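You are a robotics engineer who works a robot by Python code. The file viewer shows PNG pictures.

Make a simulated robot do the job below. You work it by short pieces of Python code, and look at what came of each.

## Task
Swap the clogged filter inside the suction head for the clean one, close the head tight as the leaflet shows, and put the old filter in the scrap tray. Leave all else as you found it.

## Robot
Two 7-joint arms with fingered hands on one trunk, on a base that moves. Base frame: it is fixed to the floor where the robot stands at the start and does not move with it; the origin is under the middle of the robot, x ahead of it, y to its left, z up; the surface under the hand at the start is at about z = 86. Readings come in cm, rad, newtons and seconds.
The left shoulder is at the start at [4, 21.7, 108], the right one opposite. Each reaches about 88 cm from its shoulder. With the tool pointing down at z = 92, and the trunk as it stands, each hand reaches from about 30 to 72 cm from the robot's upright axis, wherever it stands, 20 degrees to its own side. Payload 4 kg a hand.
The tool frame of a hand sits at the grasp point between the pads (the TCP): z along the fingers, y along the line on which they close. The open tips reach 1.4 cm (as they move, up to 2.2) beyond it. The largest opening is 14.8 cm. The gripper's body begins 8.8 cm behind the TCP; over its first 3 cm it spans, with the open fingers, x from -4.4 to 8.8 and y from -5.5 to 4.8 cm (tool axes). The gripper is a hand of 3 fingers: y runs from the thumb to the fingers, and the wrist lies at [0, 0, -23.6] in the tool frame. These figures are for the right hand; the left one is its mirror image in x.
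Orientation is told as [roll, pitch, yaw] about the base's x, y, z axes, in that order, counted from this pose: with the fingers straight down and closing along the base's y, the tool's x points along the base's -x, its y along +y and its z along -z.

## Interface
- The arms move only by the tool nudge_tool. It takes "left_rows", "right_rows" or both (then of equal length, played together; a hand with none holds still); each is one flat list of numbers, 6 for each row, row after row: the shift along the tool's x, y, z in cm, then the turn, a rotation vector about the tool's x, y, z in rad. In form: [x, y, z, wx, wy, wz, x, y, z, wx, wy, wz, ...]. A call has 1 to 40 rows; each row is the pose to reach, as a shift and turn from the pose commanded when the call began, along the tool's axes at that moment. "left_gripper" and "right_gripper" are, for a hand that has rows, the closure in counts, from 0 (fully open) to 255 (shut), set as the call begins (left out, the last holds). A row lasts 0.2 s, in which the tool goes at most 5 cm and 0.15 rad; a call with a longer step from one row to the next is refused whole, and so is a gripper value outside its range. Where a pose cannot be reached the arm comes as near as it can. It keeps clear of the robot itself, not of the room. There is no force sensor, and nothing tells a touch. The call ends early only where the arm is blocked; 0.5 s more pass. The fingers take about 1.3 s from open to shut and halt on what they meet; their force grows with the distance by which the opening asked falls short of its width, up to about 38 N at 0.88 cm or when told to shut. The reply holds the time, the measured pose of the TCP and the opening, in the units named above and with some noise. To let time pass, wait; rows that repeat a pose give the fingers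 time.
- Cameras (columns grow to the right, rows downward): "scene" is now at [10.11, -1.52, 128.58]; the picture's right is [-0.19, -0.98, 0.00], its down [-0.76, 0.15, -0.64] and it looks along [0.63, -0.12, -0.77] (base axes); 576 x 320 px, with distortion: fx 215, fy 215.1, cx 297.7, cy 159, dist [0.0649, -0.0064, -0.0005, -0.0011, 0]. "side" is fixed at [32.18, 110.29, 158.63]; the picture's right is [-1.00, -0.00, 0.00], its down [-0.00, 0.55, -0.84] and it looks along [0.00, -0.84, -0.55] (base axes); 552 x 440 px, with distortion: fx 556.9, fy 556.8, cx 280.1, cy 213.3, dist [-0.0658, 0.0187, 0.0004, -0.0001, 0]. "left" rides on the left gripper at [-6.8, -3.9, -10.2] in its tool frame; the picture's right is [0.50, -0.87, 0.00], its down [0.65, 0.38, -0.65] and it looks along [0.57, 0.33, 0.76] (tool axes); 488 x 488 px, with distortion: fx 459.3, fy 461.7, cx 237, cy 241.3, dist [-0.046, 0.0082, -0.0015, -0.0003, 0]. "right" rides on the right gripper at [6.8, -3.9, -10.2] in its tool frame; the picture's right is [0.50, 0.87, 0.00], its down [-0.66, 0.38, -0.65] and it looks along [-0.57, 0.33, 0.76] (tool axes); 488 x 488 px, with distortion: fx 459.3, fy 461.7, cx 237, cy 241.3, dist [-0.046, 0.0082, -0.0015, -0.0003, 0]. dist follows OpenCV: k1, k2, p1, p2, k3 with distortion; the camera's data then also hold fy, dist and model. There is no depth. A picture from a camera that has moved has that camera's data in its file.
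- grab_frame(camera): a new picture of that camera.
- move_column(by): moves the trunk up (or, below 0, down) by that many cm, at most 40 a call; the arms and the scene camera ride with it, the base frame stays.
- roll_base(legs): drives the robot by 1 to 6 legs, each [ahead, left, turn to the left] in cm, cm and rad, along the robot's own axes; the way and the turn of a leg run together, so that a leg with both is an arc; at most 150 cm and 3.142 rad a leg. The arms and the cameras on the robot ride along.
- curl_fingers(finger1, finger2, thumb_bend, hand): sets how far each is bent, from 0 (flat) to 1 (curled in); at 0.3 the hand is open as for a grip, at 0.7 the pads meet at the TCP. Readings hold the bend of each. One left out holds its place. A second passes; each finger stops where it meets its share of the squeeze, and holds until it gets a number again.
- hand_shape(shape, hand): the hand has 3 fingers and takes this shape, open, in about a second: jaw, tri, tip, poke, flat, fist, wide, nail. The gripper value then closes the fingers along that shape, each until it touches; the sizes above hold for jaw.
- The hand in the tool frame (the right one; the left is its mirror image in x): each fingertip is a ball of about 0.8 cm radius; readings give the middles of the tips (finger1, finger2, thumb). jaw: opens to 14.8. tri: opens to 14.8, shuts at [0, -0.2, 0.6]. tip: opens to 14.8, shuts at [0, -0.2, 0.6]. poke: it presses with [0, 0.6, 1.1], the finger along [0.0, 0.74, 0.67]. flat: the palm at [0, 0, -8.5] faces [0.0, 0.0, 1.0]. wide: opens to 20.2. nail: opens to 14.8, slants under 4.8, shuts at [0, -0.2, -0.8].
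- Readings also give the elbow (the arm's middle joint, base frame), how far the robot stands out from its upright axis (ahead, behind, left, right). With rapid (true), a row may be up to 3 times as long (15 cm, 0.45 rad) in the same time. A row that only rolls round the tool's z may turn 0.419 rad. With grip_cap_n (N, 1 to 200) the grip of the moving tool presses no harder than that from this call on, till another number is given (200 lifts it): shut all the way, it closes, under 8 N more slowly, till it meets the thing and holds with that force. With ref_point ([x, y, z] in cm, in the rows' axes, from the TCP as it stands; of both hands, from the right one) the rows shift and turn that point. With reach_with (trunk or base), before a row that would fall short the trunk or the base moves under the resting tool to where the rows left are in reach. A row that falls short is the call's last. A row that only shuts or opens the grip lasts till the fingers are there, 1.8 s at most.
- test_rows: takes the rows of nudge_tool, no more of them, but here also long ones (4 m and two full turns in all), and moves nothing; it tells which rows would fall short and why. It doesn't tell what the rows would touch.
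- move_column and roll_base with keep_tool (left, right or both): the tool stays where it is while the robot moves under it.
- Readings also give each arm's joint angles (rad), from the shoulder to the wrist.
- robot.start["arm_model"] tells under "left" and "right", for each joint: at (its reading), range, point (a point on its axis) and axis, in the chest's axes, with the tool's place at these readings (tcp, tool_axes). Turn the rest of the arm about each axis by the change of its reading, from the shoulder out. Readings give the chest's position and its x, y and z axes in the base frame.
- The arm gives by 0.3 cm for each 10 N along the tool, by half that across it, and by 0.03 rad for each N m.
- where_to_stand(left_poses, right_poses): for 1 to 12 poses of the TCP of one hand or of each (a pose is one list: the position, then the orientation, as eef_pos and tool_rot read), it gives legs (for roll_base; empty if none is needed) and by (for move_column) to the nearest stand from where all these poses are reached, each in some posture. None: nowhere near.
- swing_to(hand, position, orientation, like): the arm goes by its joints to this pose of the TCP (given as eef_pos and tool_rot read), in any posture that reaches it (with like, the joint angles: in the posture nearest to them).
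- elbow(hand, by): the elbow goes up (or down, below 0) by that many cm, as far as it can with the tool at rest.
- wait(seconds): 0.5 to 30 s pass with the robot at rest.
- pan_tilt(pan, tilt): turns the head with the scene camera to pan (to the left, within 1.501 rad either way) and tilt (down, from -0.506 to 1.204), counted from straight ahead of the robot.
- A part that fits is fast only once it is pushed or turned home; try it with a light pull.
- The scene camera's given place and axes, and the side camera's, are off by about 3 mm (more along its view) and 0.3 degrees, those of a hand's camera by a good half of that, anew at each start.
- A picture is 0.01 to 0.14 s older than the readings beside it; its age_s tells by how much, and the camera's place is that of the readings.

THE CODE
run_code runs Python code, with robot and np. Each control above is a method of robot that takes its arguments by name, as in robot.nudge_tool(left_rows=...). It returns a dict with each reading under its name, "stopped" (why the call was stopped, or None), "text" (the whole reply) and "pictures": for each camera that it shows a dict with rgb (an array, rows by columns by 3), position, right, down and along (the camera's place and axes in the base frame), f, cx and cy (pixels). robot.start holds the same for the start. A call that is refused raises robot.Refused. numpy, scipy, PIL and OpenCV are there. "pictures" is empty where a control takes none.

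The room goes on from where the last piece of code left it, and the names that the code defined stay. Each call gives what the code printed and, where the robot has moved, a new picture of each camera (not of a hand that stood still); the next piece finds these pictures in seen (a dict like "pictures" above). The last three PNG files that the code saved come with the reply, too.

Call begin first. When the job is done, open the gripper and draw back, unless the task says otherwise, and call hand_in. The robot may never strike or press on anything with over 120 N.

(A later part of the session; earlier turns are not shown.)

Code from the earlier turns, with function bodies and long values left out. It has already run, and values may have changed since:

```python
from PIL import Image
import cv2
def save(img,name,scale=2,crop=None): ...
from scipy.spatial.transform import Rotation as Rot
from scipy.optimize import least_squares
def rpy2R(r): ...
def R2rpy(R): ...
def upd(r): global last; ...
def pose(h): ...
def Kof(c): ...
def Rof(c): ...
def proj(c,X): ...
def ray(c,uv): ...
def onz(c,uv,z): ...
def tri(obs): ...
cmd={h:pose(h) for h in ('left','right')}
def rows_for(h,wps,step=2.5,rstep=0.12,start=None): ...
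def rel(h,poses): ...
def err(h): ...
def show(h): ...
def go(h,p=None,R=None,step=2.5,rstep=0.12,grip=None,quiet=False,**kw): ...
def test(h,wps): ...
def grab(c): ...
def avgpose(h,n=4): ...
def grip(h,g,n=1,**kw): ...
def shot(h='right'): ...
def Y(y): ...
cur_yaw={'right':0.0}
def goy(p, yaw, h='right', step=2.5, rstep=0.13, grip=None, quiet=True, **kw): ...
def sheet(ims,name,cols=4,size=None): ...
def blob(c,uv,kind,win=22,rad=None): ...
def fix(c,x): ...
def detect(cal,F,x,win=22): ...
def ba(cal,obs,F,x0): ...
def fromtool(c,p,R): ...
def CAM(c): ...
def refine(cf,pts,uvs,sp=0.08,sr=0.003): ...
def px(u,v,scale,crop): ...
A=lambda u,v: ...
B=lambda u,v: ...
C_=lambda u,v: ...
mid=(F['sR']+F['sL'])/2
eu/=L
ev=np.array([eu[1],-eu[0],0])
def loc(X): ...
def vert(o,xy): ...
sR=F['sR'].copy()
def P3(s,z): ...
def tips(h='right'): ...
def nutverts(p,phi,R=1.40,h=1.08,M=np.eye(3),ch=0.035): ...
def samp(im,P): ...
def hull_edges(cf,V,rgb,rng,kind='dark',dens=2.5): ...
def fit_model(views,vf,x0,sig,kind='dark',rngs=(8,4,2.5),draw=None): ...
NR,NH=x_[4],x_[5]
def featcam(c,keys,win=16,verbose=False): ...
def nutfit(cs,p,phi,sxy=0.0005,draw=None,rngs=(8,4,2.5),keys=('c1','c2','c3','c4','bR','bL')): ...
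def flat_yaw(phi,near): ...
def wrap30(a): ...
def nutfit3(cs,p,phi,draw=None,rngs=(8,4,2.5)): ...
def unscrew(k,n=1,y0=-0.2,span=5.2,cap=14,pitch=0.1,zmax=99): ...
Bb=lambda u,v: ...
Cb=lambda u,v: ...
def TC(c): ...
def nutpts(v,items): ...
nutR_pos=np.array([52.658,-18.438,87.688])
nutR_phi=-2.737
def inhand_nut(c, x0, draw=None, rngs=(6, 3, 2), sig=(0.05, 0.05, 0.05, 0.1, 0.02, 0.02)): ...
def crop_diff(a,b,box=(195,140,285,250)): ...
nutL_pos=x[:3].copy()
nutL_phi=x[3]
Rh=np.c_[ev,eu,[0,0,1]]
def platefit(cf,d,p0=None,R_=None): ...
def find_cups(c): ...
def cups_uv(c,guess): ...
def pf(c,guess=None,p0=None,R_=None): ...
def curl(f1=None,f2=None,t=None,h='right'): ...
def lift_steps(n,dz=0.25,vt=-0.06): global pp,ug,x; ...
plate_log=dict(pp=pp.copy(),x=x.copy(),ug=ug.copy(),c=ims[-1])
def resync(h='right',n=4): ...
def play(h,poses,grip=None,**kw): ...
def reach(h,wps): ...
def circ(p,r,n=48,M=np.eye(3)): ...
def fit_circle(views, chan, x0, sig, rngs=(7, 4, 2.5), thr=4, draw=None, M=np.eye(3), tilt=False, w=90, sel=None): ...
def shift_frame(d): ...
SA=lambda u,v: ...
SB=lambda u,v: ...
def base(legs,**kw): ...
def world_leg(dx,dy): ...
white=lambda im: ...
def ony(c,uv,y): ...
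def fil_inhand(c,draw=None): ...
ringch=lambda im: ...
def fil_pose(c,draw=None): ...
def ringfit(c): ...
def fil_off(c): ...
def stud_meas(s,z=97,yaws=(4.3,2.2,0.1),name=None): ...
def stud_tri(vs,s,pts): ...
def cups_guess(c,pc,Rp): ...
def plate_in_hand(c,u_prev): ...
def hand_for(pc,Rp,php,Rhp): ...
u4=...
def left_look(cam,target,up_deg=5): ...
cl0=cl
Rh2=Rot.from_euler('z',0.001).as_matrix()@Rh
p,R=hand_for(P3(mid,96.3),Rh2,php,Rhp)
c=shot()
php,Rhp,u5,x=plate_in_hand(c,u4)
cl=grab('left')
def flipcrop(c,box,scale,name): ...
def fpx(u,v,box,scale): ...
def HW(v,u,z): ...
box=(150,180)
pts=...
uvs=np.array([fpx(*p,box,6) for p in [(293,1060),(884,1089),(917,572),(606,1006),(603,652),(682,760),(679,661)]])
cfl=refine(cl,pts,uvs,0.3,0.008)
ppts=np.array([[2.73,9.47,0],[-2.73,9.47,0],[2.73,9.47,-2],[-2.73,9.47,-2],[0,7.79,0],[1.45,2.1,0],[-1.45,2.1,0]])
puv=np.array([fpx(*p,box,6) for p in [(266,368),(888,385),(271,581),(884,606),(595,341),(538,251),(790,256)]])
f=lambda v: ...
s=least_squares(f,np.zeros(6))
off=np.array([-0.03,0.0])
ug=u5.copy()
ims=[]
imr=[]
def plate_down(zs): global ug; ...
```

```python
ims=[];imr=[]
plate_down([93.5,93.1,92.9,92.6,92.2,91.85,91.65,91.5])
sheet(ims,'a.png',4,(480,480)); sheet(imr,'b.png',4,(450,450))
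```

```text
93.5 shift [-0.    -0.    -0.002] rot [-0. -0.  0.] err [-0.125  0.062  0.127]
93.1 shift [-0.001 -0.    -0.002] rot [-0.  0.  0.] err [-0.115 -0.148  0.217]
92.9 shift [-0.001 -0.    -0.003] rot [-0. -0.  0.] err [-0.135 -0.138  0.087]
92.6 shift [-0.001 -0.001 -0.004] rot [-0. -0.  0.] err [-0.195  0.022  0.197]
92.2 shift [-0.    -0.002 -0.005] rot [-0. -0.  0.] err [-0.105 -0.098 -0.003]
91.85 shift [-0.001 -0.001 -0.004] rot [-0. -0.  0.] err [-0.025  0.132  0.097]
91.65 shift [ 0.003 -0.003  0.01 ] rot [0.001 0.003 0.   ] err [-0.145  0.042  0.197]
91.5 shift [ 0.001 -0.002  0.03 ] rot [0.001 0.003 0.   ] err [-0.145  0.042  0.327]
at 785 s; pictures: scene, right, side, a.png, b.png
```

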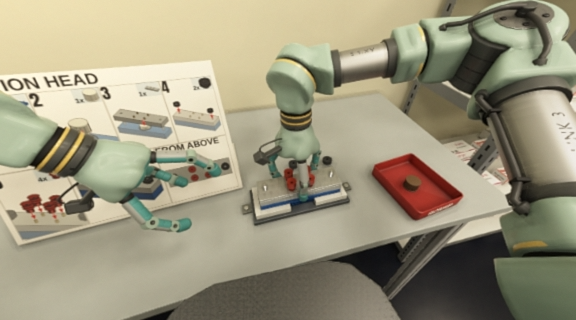

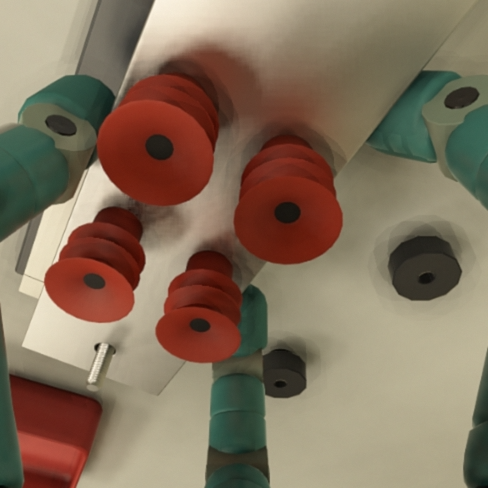

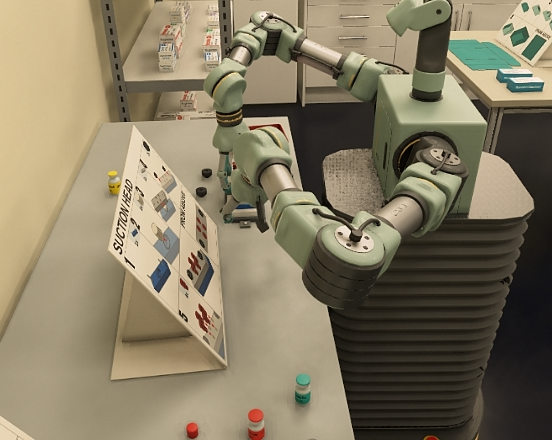

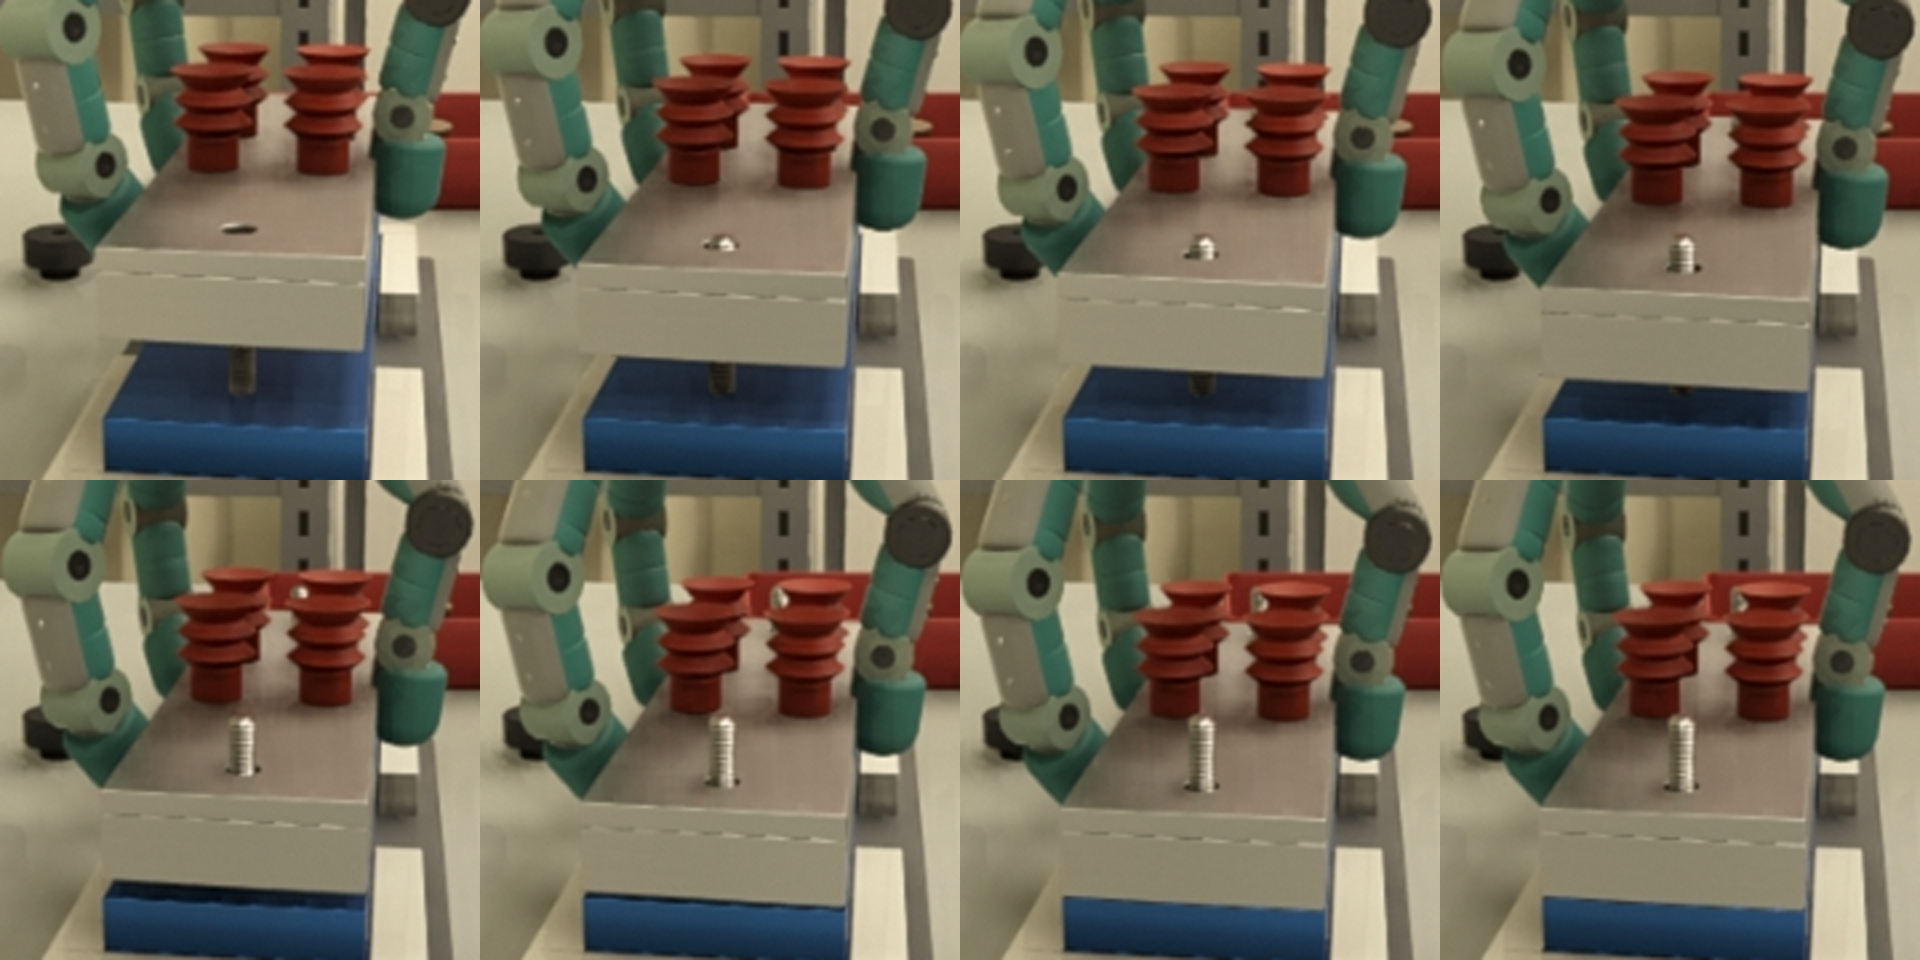

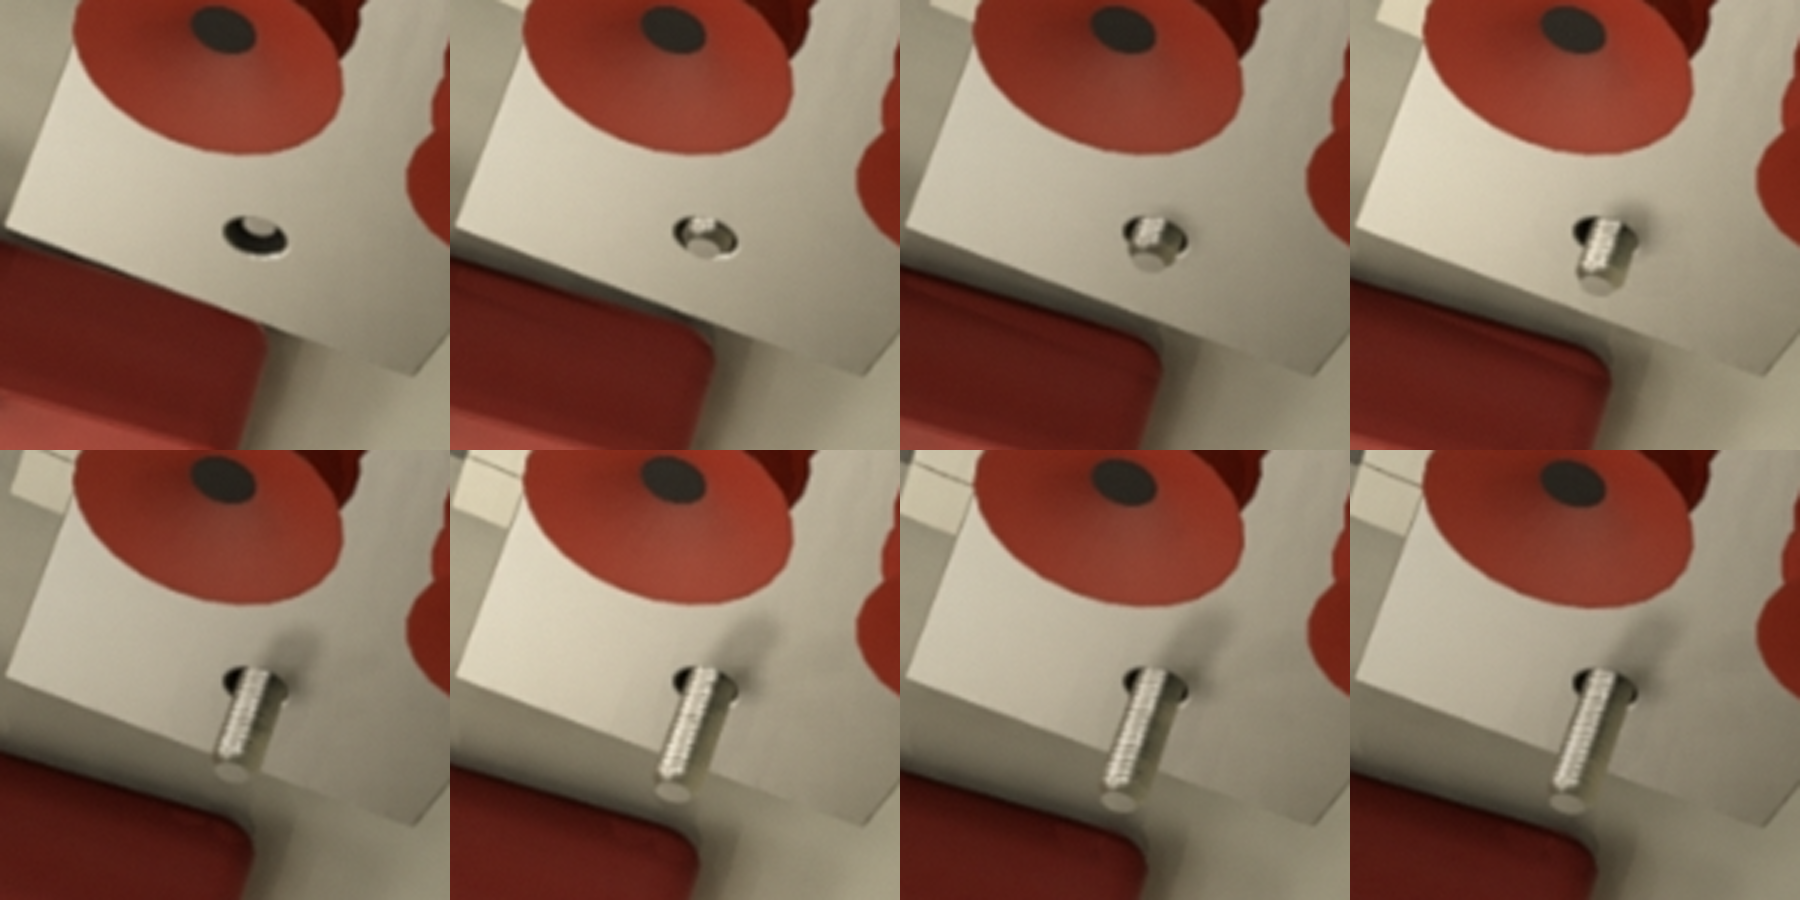

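```python
p,R=hand_for(HW(off[0],off[1],91.62),Rh2,php,Rhp); go('right',p,R,step=0.1,quiet=True)
curl(0.48,0.48,0.46); curl(0.41,0.41,0.41); print(tips().ravel())
c=shot(); print(pf(c)[0])
go('right',cmd['right'][0]+[0,0,7],None,step=0.8,quiet=True)
go('right',None,Y(4.7),rstep=0.05,quiet=True); cur_yaw['right']=4.7
cl=grab('left'); flipcrop(cl,(150,220,350,420),5,'a.png')
goy(P3(nutR_pos,98),4.2,step=1.5,grip=180); grip('right',180,2)
vs=[]
for y in (4.2,2.2,0.2):
    goy(P3(nutR_pos,90.2),y,step=1.2) if y==4.2 else goy(None,y,rstep=0.2)
    vs.append(shot())
x,nn,ee=nutfit3(vs,nutR_pos,nutR_phi,draw='b.png'); print(x,nn,ee,err('right')[0]); nutR_pos=x[:3].copy(); nutR_phi=x[3]
```

```text
[ 5.3   3.1   0.62 -5.27  3.03  0.64 -0.03 -6.18  0.62]
[-0.159  0.076  0.019  0.001  0.003  0.005]
[ 52.287 -18.228  87.549  -2.543] 178 0.8614120585995412 [-0.158  0.078  0.05 ]
at 802 s; pictures: scene, right, side, a.png, b.png
```

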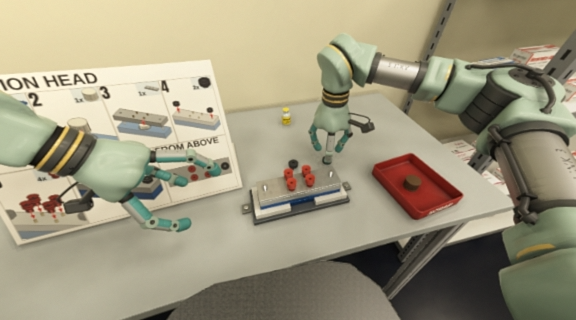

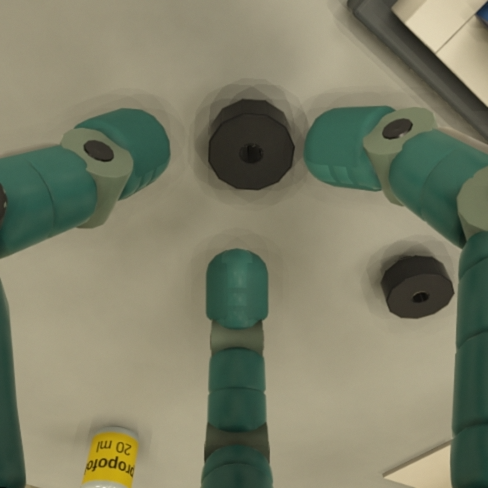

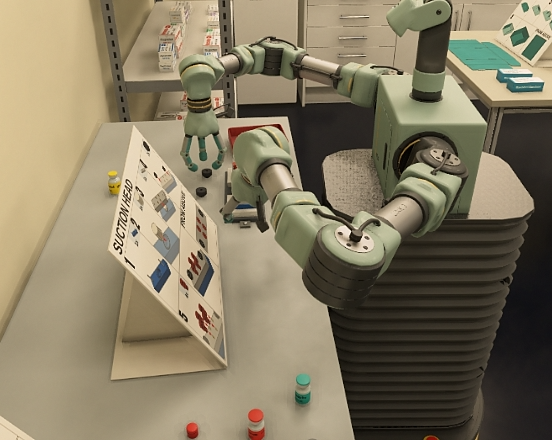

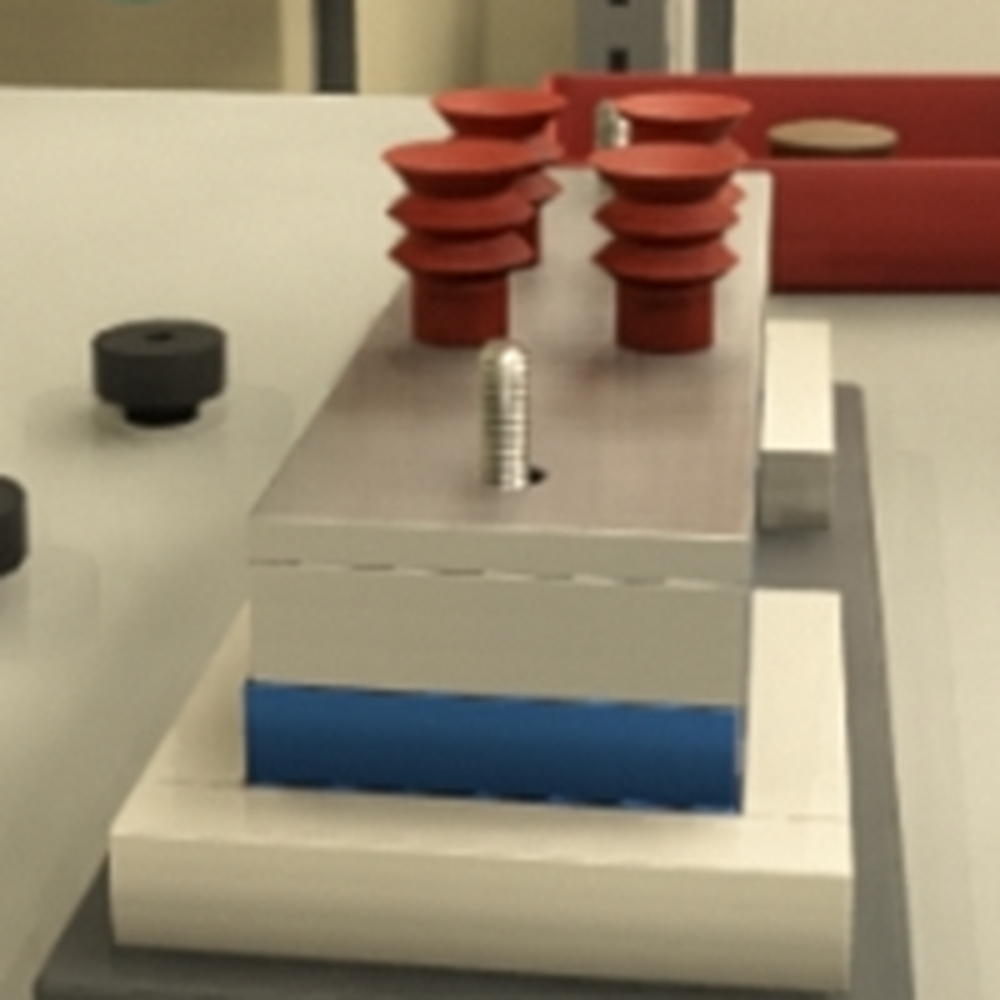

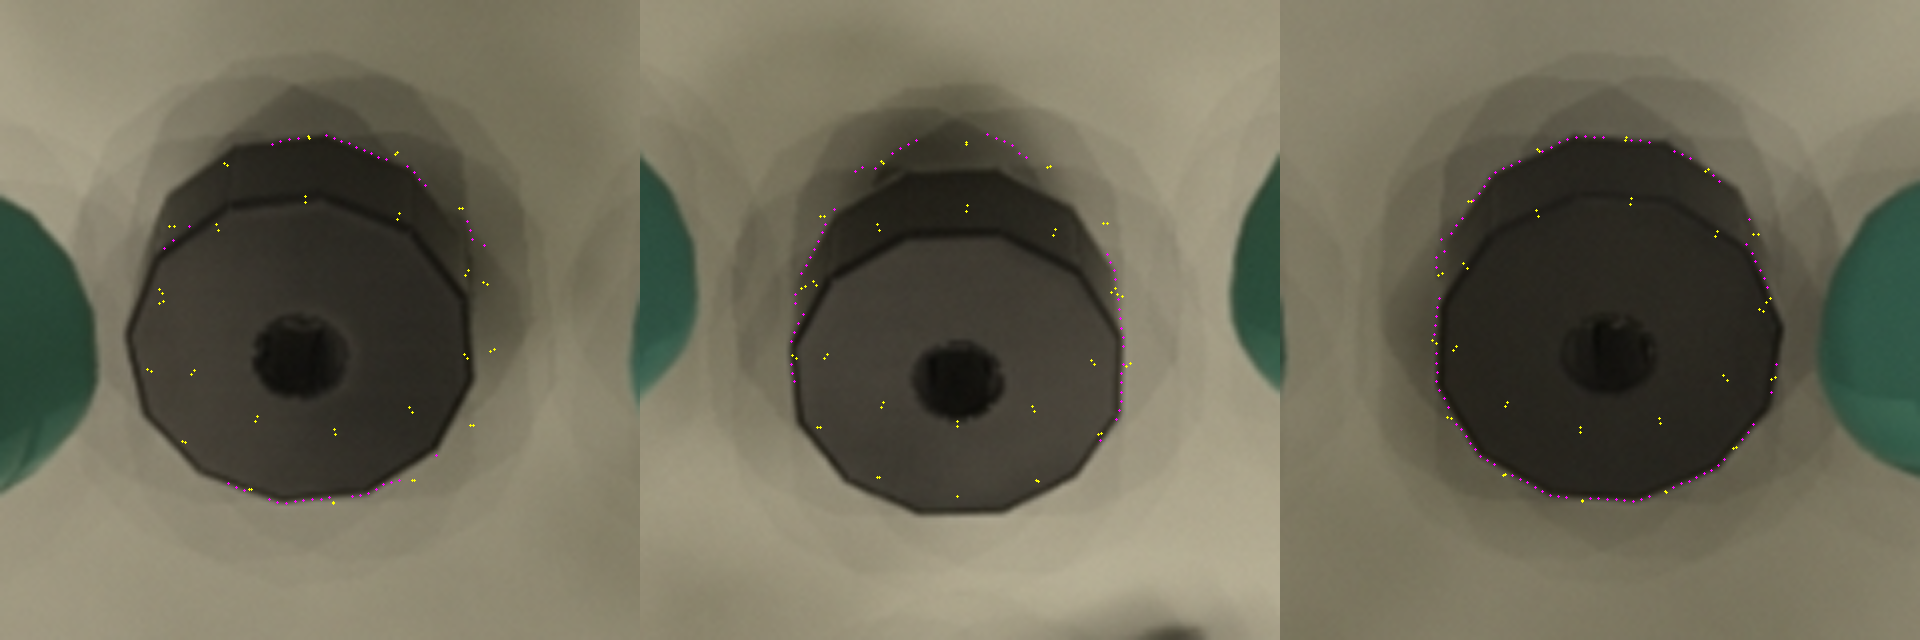

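```python
def nutfit_multi(vs,p,draw=None):
    best=None
    for ph in (0,0.17,0.35):
        x,nn,ee=nutfit3(vs,p,ph,rngs=(12,8,4,2.5))
        if best is None or nn/(ee+0.3)>best[1]/(best[2]+0.3): best=(x,nn,ee)
    return nutfit3(vs,best[0][:3],best[0][3],draw=draw,rngs=(4,2.5))
x,nn,ee=nutfit_multi(vs,[52.15,-18.25,87.65],'b.png'); print(x,nn,ee); nutR_pos=x[:3].copy(); nutR_phi=x[3]
def pick_nut(pos,phi,near=4.9,depth=0.2):
    y=flat_yaw(phi,near); goy(P3(pos,pos[2]+2.5),y,rstep=0.2); goy(P3(pos,pos[2]-depth),y,step=0.5); c=shot()
    x,nn,ee=fit_model([CAM(c)],lambda v:nutverts(v[:3],v[3],NR,NH),[*pos,phi],[.3,.3,.001,.1]); print('at depth',x,nn,ee,err('right')[0])
    goy(P3(x,pos[2]-depth),y,step=0.2)
    grip('right',200,2,grip_cap_n=200); grip('right',214,3); c=shot(); print(tips().ravel())
    xh,nn,ee=inhand_nut(c,[0,0,depth,x[3],0,0]); print('held',xh,nn,ee)
    for dz in (0.5,2.0):
        goy(P3(x,pos[2]-depth+dz),y,step=0.3); c=shot(); xh,nn,ee=inhand_nut(c,xh,draw='a.png'); print(dz,xh,nn,ee,tips().ravel())
    return xh,y
if ee<0.6: xh,yn=pick_nut(nutR_pos,nutR_phi,near=4.3)
```

```text
[ 52.153 -18.156  87.659   0.395] 281 0.5095412290644918
at depth [ 52.119 -18.247  87.659   0.39 ] 94 0.1220580609380665 [0.057 0.066 0.101]
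[ 1.48  0.89  0.41 -1.47  0.89  0.39  0.08 -2.01  0.55]
held [-0.187  0.163  0.296  0.333 -0.003 -0.025] 62 0.1283088718226452
0.5 [-0.187  0.182  0.284  0.343 -0.005 -0.023] 63 0.23861969429045168 [ 1.48  0.89  0.41 -1.47  0.89  0.39  0.08 -2.01  0.55]
2.0 [-0.207  0.217  0.3    0.341 -0.013 -0.024] 64 0.01637411760201004 [ 1.48  0.89  0.41 -1.39  0.86  0.37  0.08 -2.01  0.55]
at 814 s; pictures: scene, right, side, b.png, a.png
```

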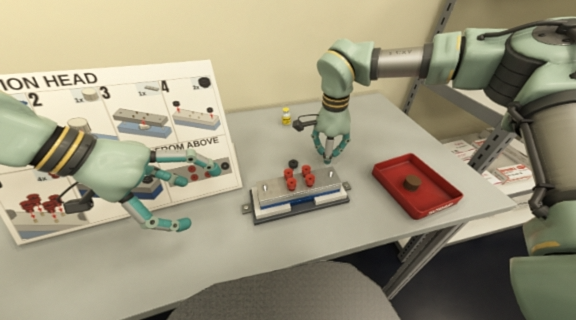

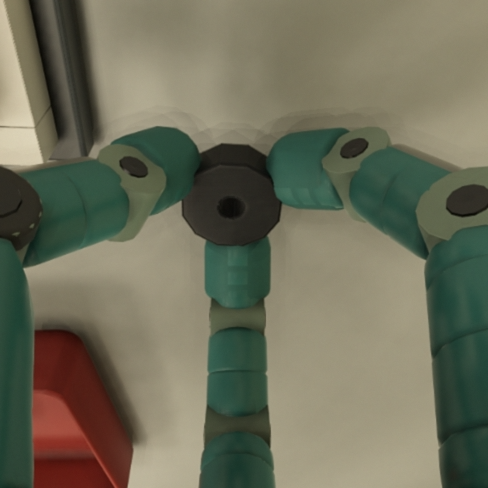

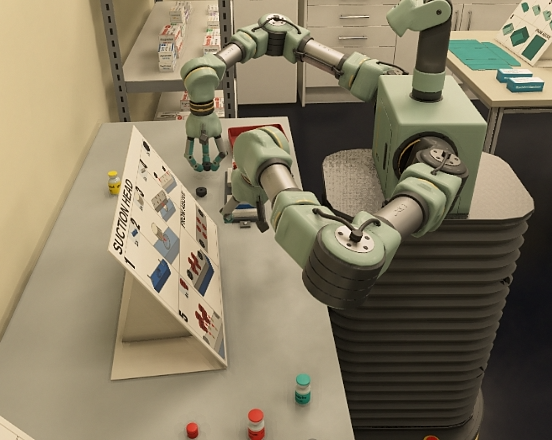

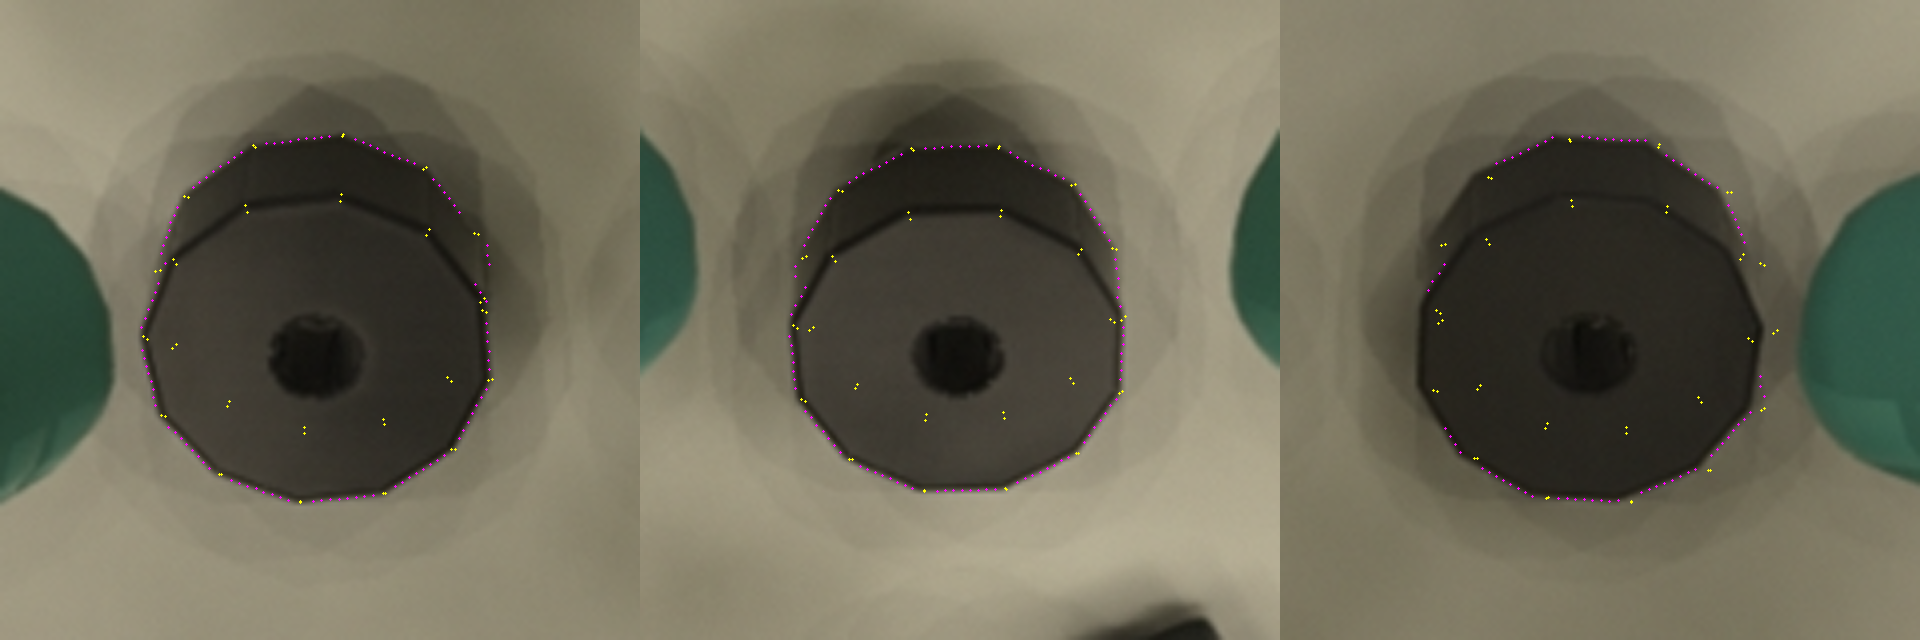

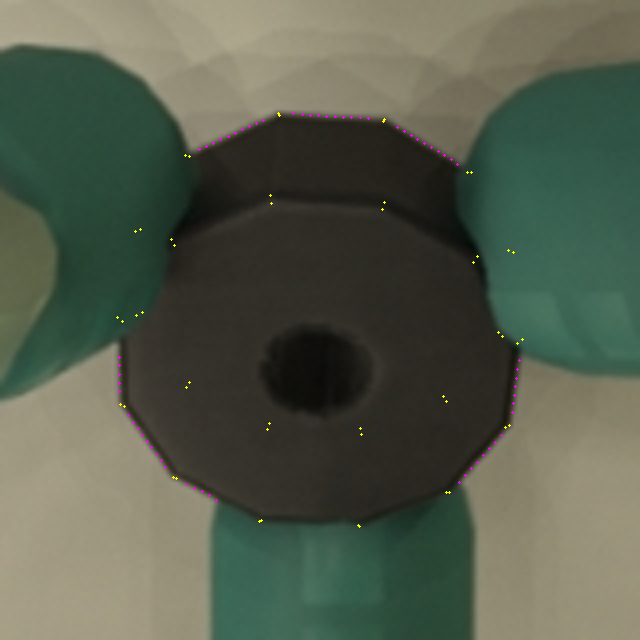

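```python
def nut_tool(xh,yaw):
    R=Y(yaw); M=Rot.from_rotvec([xh[4],xh[5],0]).as_matrix()
    return dict(p=R.T@xh[:3],ax=R.T@M[:,2],dphi=xh[3]-yaw)
def nut_x(nt,R,yaw):
    ax=R@nt['ax']; return np.r_[R@nt['p'],nt['dphi']+yaw,-ax[1],ax[0]]
def nut_update(c,nt,yaw,draw=None):
    xh,nn,ee=inhand_nut(c,nut_x(nt,c['cR'],yaw),draw=draw,rngs=(4,2.5),sig=(.03,.03,.02,.1,.015,.015))
    R=c['cR']; M=Rot.from_rotvec([xh[4],xh[5],0]).as_matrix()
    return dict(p=R.T@xh[:3],ax=R.T@M[:,2],dphi=xh[3]-yaw),nn,round(ee,2)
def nut_goto(nt,s,zb,yaw,step=0.5,rstep=0.12):
    # put the mouth of the nut's hole at (s, zb)
    R=Y(yaw); mouth=R@(nt['p']-1.72*nt['ax'])
    return goy(P3(s,zb)-mouth,yaw,step=step,rstep=rstep)
nt=nut_tool(xh,yn); print(nt)
goy(P3(nutR_pos,98.5),yn,step=1.0)
nut_goto(nt,sR,96.6,yn,step=1.2); c=shot(); vs=[c]; print(nut_update(c,nt,yn))
for y in (2.7,1.1):
    nut_goto(nt,sR,96.6,y); c=shot(); vs.append(c); print(nut_update(c,nt,y))
def stud_crops(vs,s):
    ims=[]
    for c in vs:
        cf=CAM(c); uv=proj(cf,s)[0]; k=10; u0,v0=int(uv[0])-25,int(uv[1])-40
        im=cv2.resize(np.ascontiguousarray(cf['rgb'][v0:v0+60,u0:u0+50]),None,fx=k,fy=k,interpolation=cv2.INTER_CUBIC)
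        for q in np.vstack([proj(cf,circ(s,0.21,16)),proj(cf,circ(P3(s,91.72),0.3,16))]): cv2.circle(im,tuple(np.round((q-[u0,v0]+0.5)*k-0.5).astype(int)),2,(255,0,0),-1)
        ims.append(im)
    return ims
sheet(stud_crops(vs,sR),'a.png',3)
```

```text
{'p': array([ 0.122, -0.274, -0.3  ]), 'ax': array([ 0.003, -0.028, -1.   ]), 'dphi': np.float64(-3.98123976655134)}
({'p': array([ 0.128, -0.299, -0.292]), 'ax': array([ 0.005, -0.027, -1.   ]), 'dphi': np.float64(-3.98707693200413)}, 64, 0.02)
({'p': array([ 0.128, -0.293, -0.295]), 'ax': array([ 0.003, -0.026, -1.   ]), 'dphi': np.float64(-3.989771444691621)}, 65, 0.01)
({'p': array([ 0.134, -0.287, -0.29 ]), 'ax': array([-0.023, -0.029, -0.999]), 'dphi': np.float64(-3.9640886895138885)}, 58, 0.02)
at 825 s; pictures: scene, right, side, a.png
```

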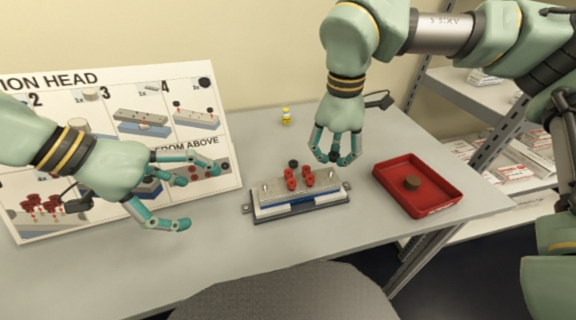

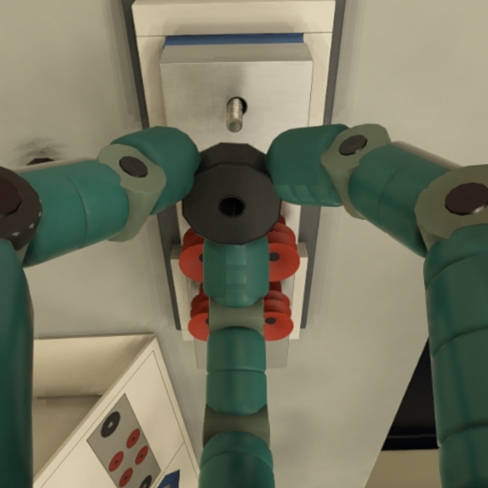

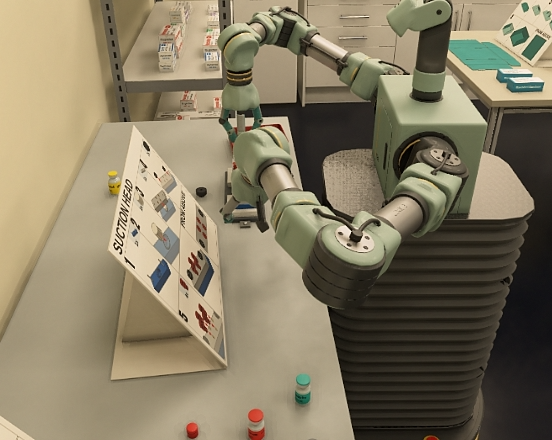

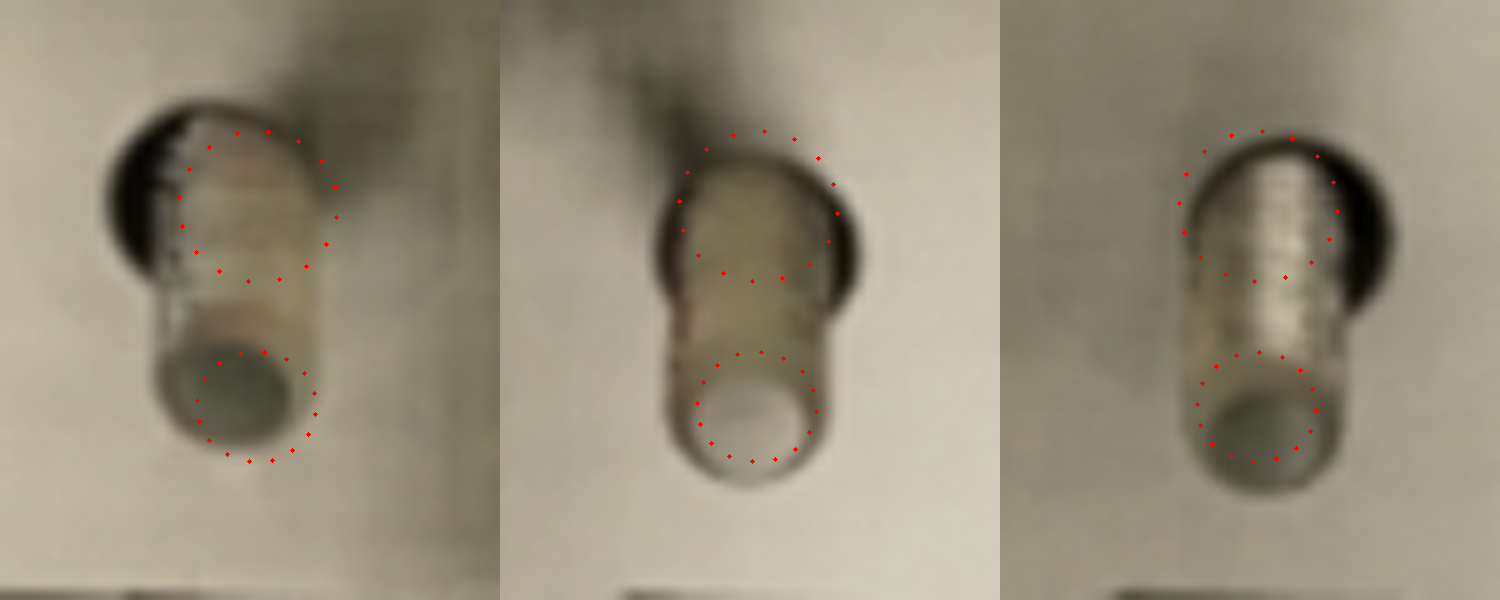

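```python
XR,e=stud_tri(vs,sR,[(236,393),(247,430),(265,440)]); print(XR-sR,e)
nt=dict(p=np.array([0.128,-0.295,-0.294]),ax=np.array([0.003,-0.027,-1.]),dphi=-3.988)
nut_goto(nt,XR,96.0,2.7); nut_goto(nt,XR,XR[2]+0.35,2.7,step=0.4)
c=shot(); cl=grab('left'); print(nut_update(c,nt,2.7),err('right')[0])
def overlay(c,cf,pts,box,k,name,flip=False):
    im=c['rgb']
    if flip: im=im[::-1,::-1]
    im=cv2.resize(np.ascontiguousarray(im[box[1]:box[3],box[0]:box[2]]),None,fx=k,fy=k,interpolation=cv2.INTER_CUBIC)
    im=(255*(im/255.)**0.7).astype(np.uint8)
    if pts is not None:
        uv=proj(cf,pts)
        if flip: uv=487-uv
        for q in uv: cv2.circle(im,tuple(np.round((q-box[:2]+0.5)*k-0.5).astype(int)),2,(255,0,0),-1)
    Image.fromarray(im).save(name)
overlay(c,CAM(c),circ(P3(XR,91.72+XR[2]-sR[2]),0.3,16),(180,100,300,260),8,'a.png')
overlay(cl,None,None,(230,200,320,270),14,'b.png',True)
```

```text
[-0.056  0.062  0.075] [0.03  0.034 0.03 ]
({'p': array([ 0.11 , -0.267, -0.259]), 'ax': array([-0.004, -0.023, -1.   ]), 'dphi': np.float64(-3.9904525913453552)}, 63, 0.2) [-0.113 -0.062  0.24 ]
at 830 s; pictures: scene, right, side, a.png, b.png
```

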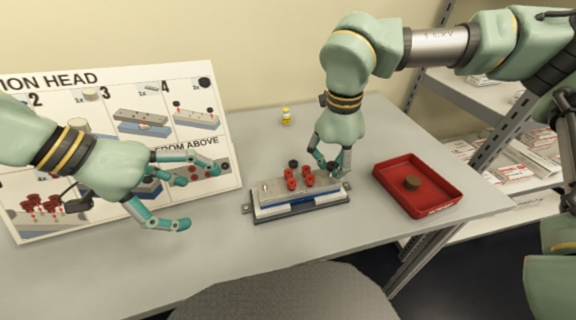

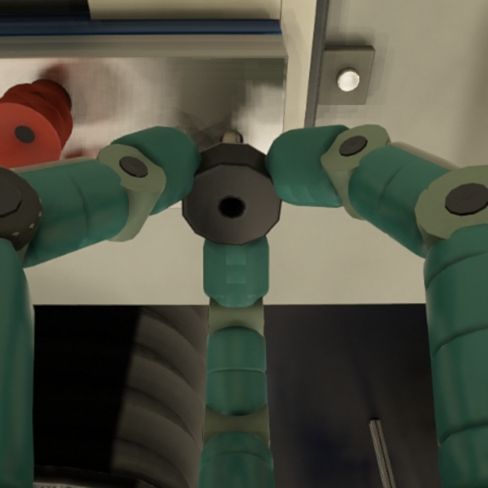

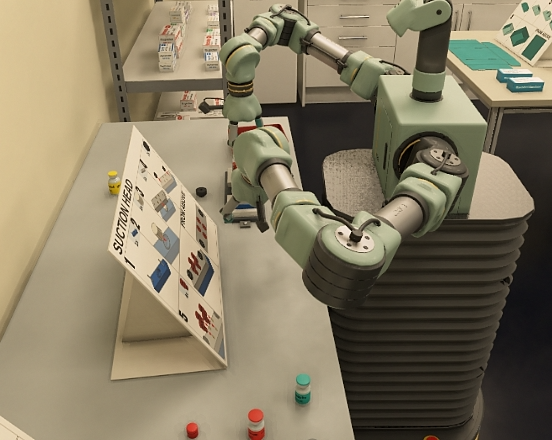

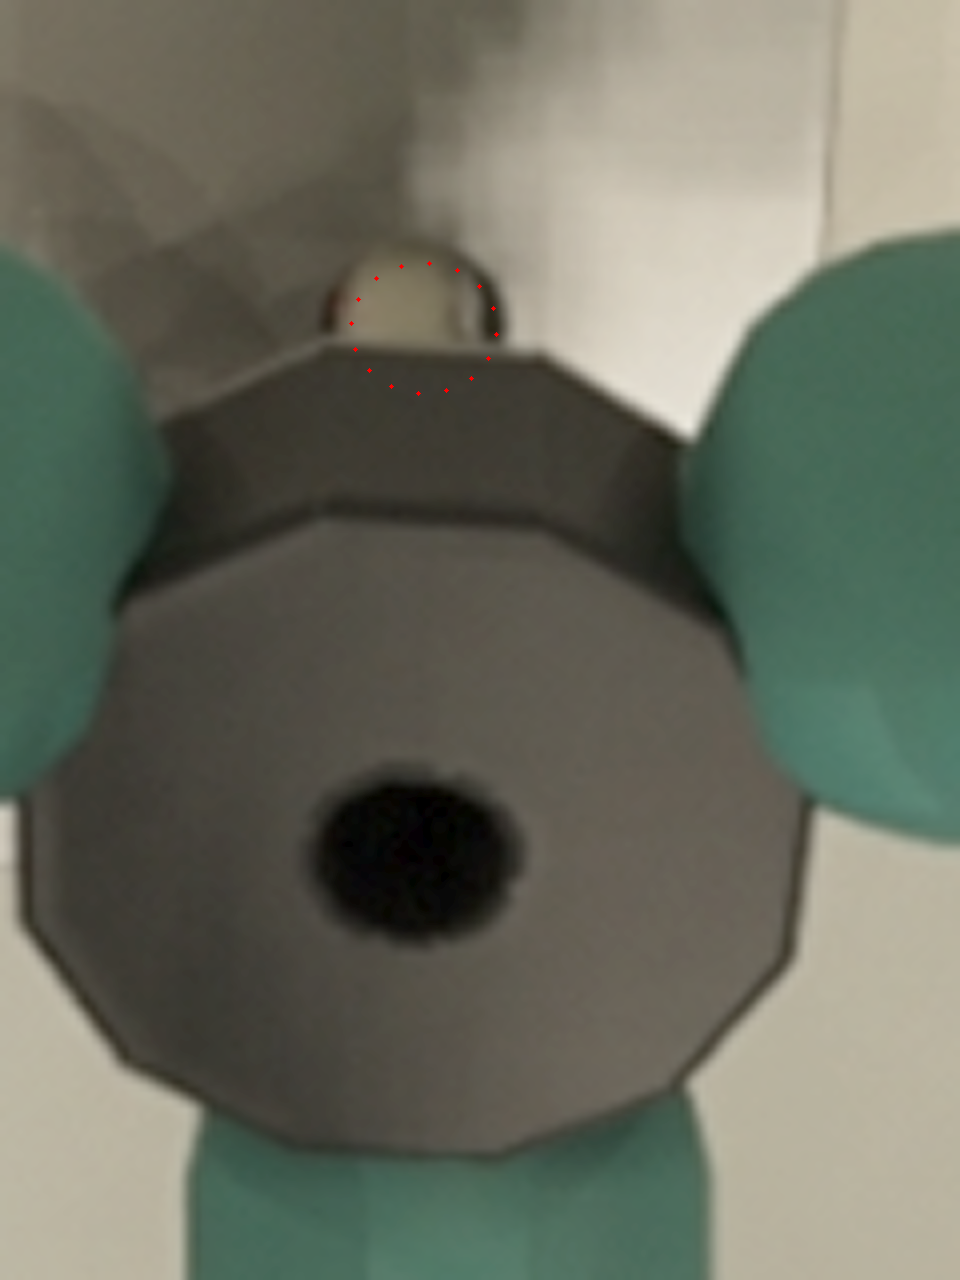

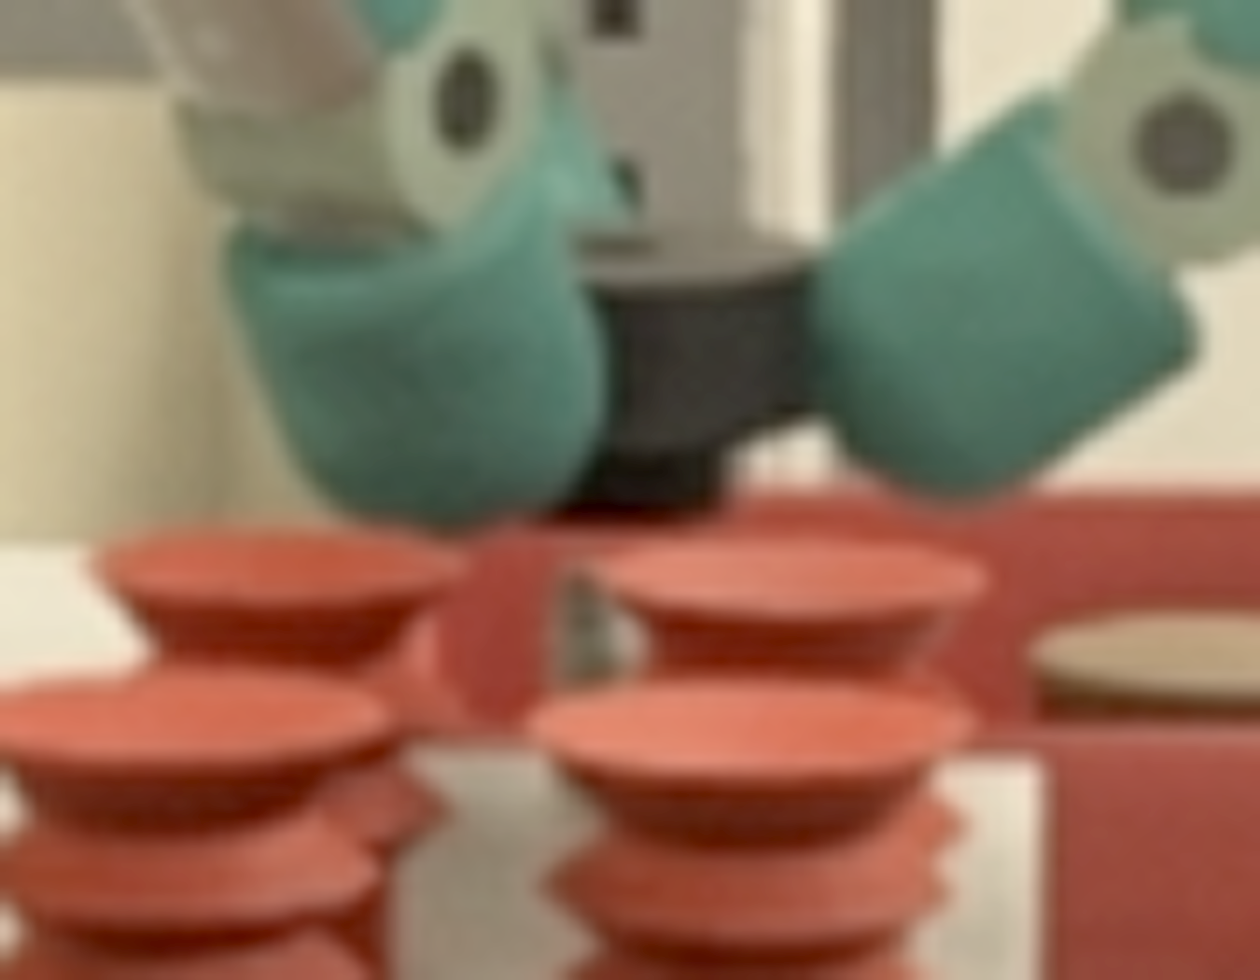

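```python
TR=XR+0.05*ev+0.06*eu; ims=[]; imr=[]
def nut_down(T,zs,yaw,lbox=(230,200,320,290)):
    ref=None
    for z in zs:
        nut_goto(nt,T,z,yaw,step=0.1); c=shot(); cl=grab('left'); n2,nn,ee=nut_update(c,nt,yaw); e=err('right')[0]
        if ref is None: ref=n2
        ims.append(cl['rgb'][::-1,::-1][lbox[1]:lbox[3],lbox[0]:lbox[2]]); imr.append(c['rgb'][100:260,150:310])
        print(round(z,2),n2['p'],n2['ax'],nn,ee,'err',e)
        if e[2]>0.42 or np.linalg.norm(n2['p']-ref['p'])>0.2: print('halt'); return False
    return True
nut_down(TR,[93.55,93.35,93.2,93.05,92.85,92.65,92.45,92.25],2.7)
sheet(ims,'a.png',4,(480,480)); sheet(imr,'b.png',4,(480,480))
```

```text
93.55 [ 0.107 -0.265 -0.255] [-0.006 -0.022 -1.   ] 63 0.17 err [-0.008 -0.085  0.224]
93.35 [ 0.105 -0.264 -0.265] [-0.016 -0.018 -1.   ] 64 0.2 err [-0.108  0.035  0.164]
93.2 [ 0.092 -0.263 -0.239] [-0.01  -0.028 -1.   ] 64 0.23 err [-0.138 -0.055  0.184]
93.05 [ 0.095 -0.262 -0.252] [-0.015 -0.02  -1.   ] 63 0.22 err [-0.148 -0.055  0.114]
92.85 [ 0.085 -0.247 -0.26 ] [-0.025 -0.007 -1.   ] 64 0.21 err [-0.198 -0.215  0.144]
92.65 [ 0.059 -0.168 -0.282] [-0.017  0.013 -1.   ] 61 0.18 err [-0.088  0.025  0.344]
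92.45 [ 0.046 -0.175 -0.271] [-0.014  0.002 -1.   ] 62 0.18 err [-0.058 -0.085  0.224]
92.25 [ 0.037 -0.181 -0.261] [-0.018 -0.004 -1.   ] 63 0.13 err [-0.048 -0.015  0.144]
at 836 s; pictures: scene, right, side, a.png, b.png
```

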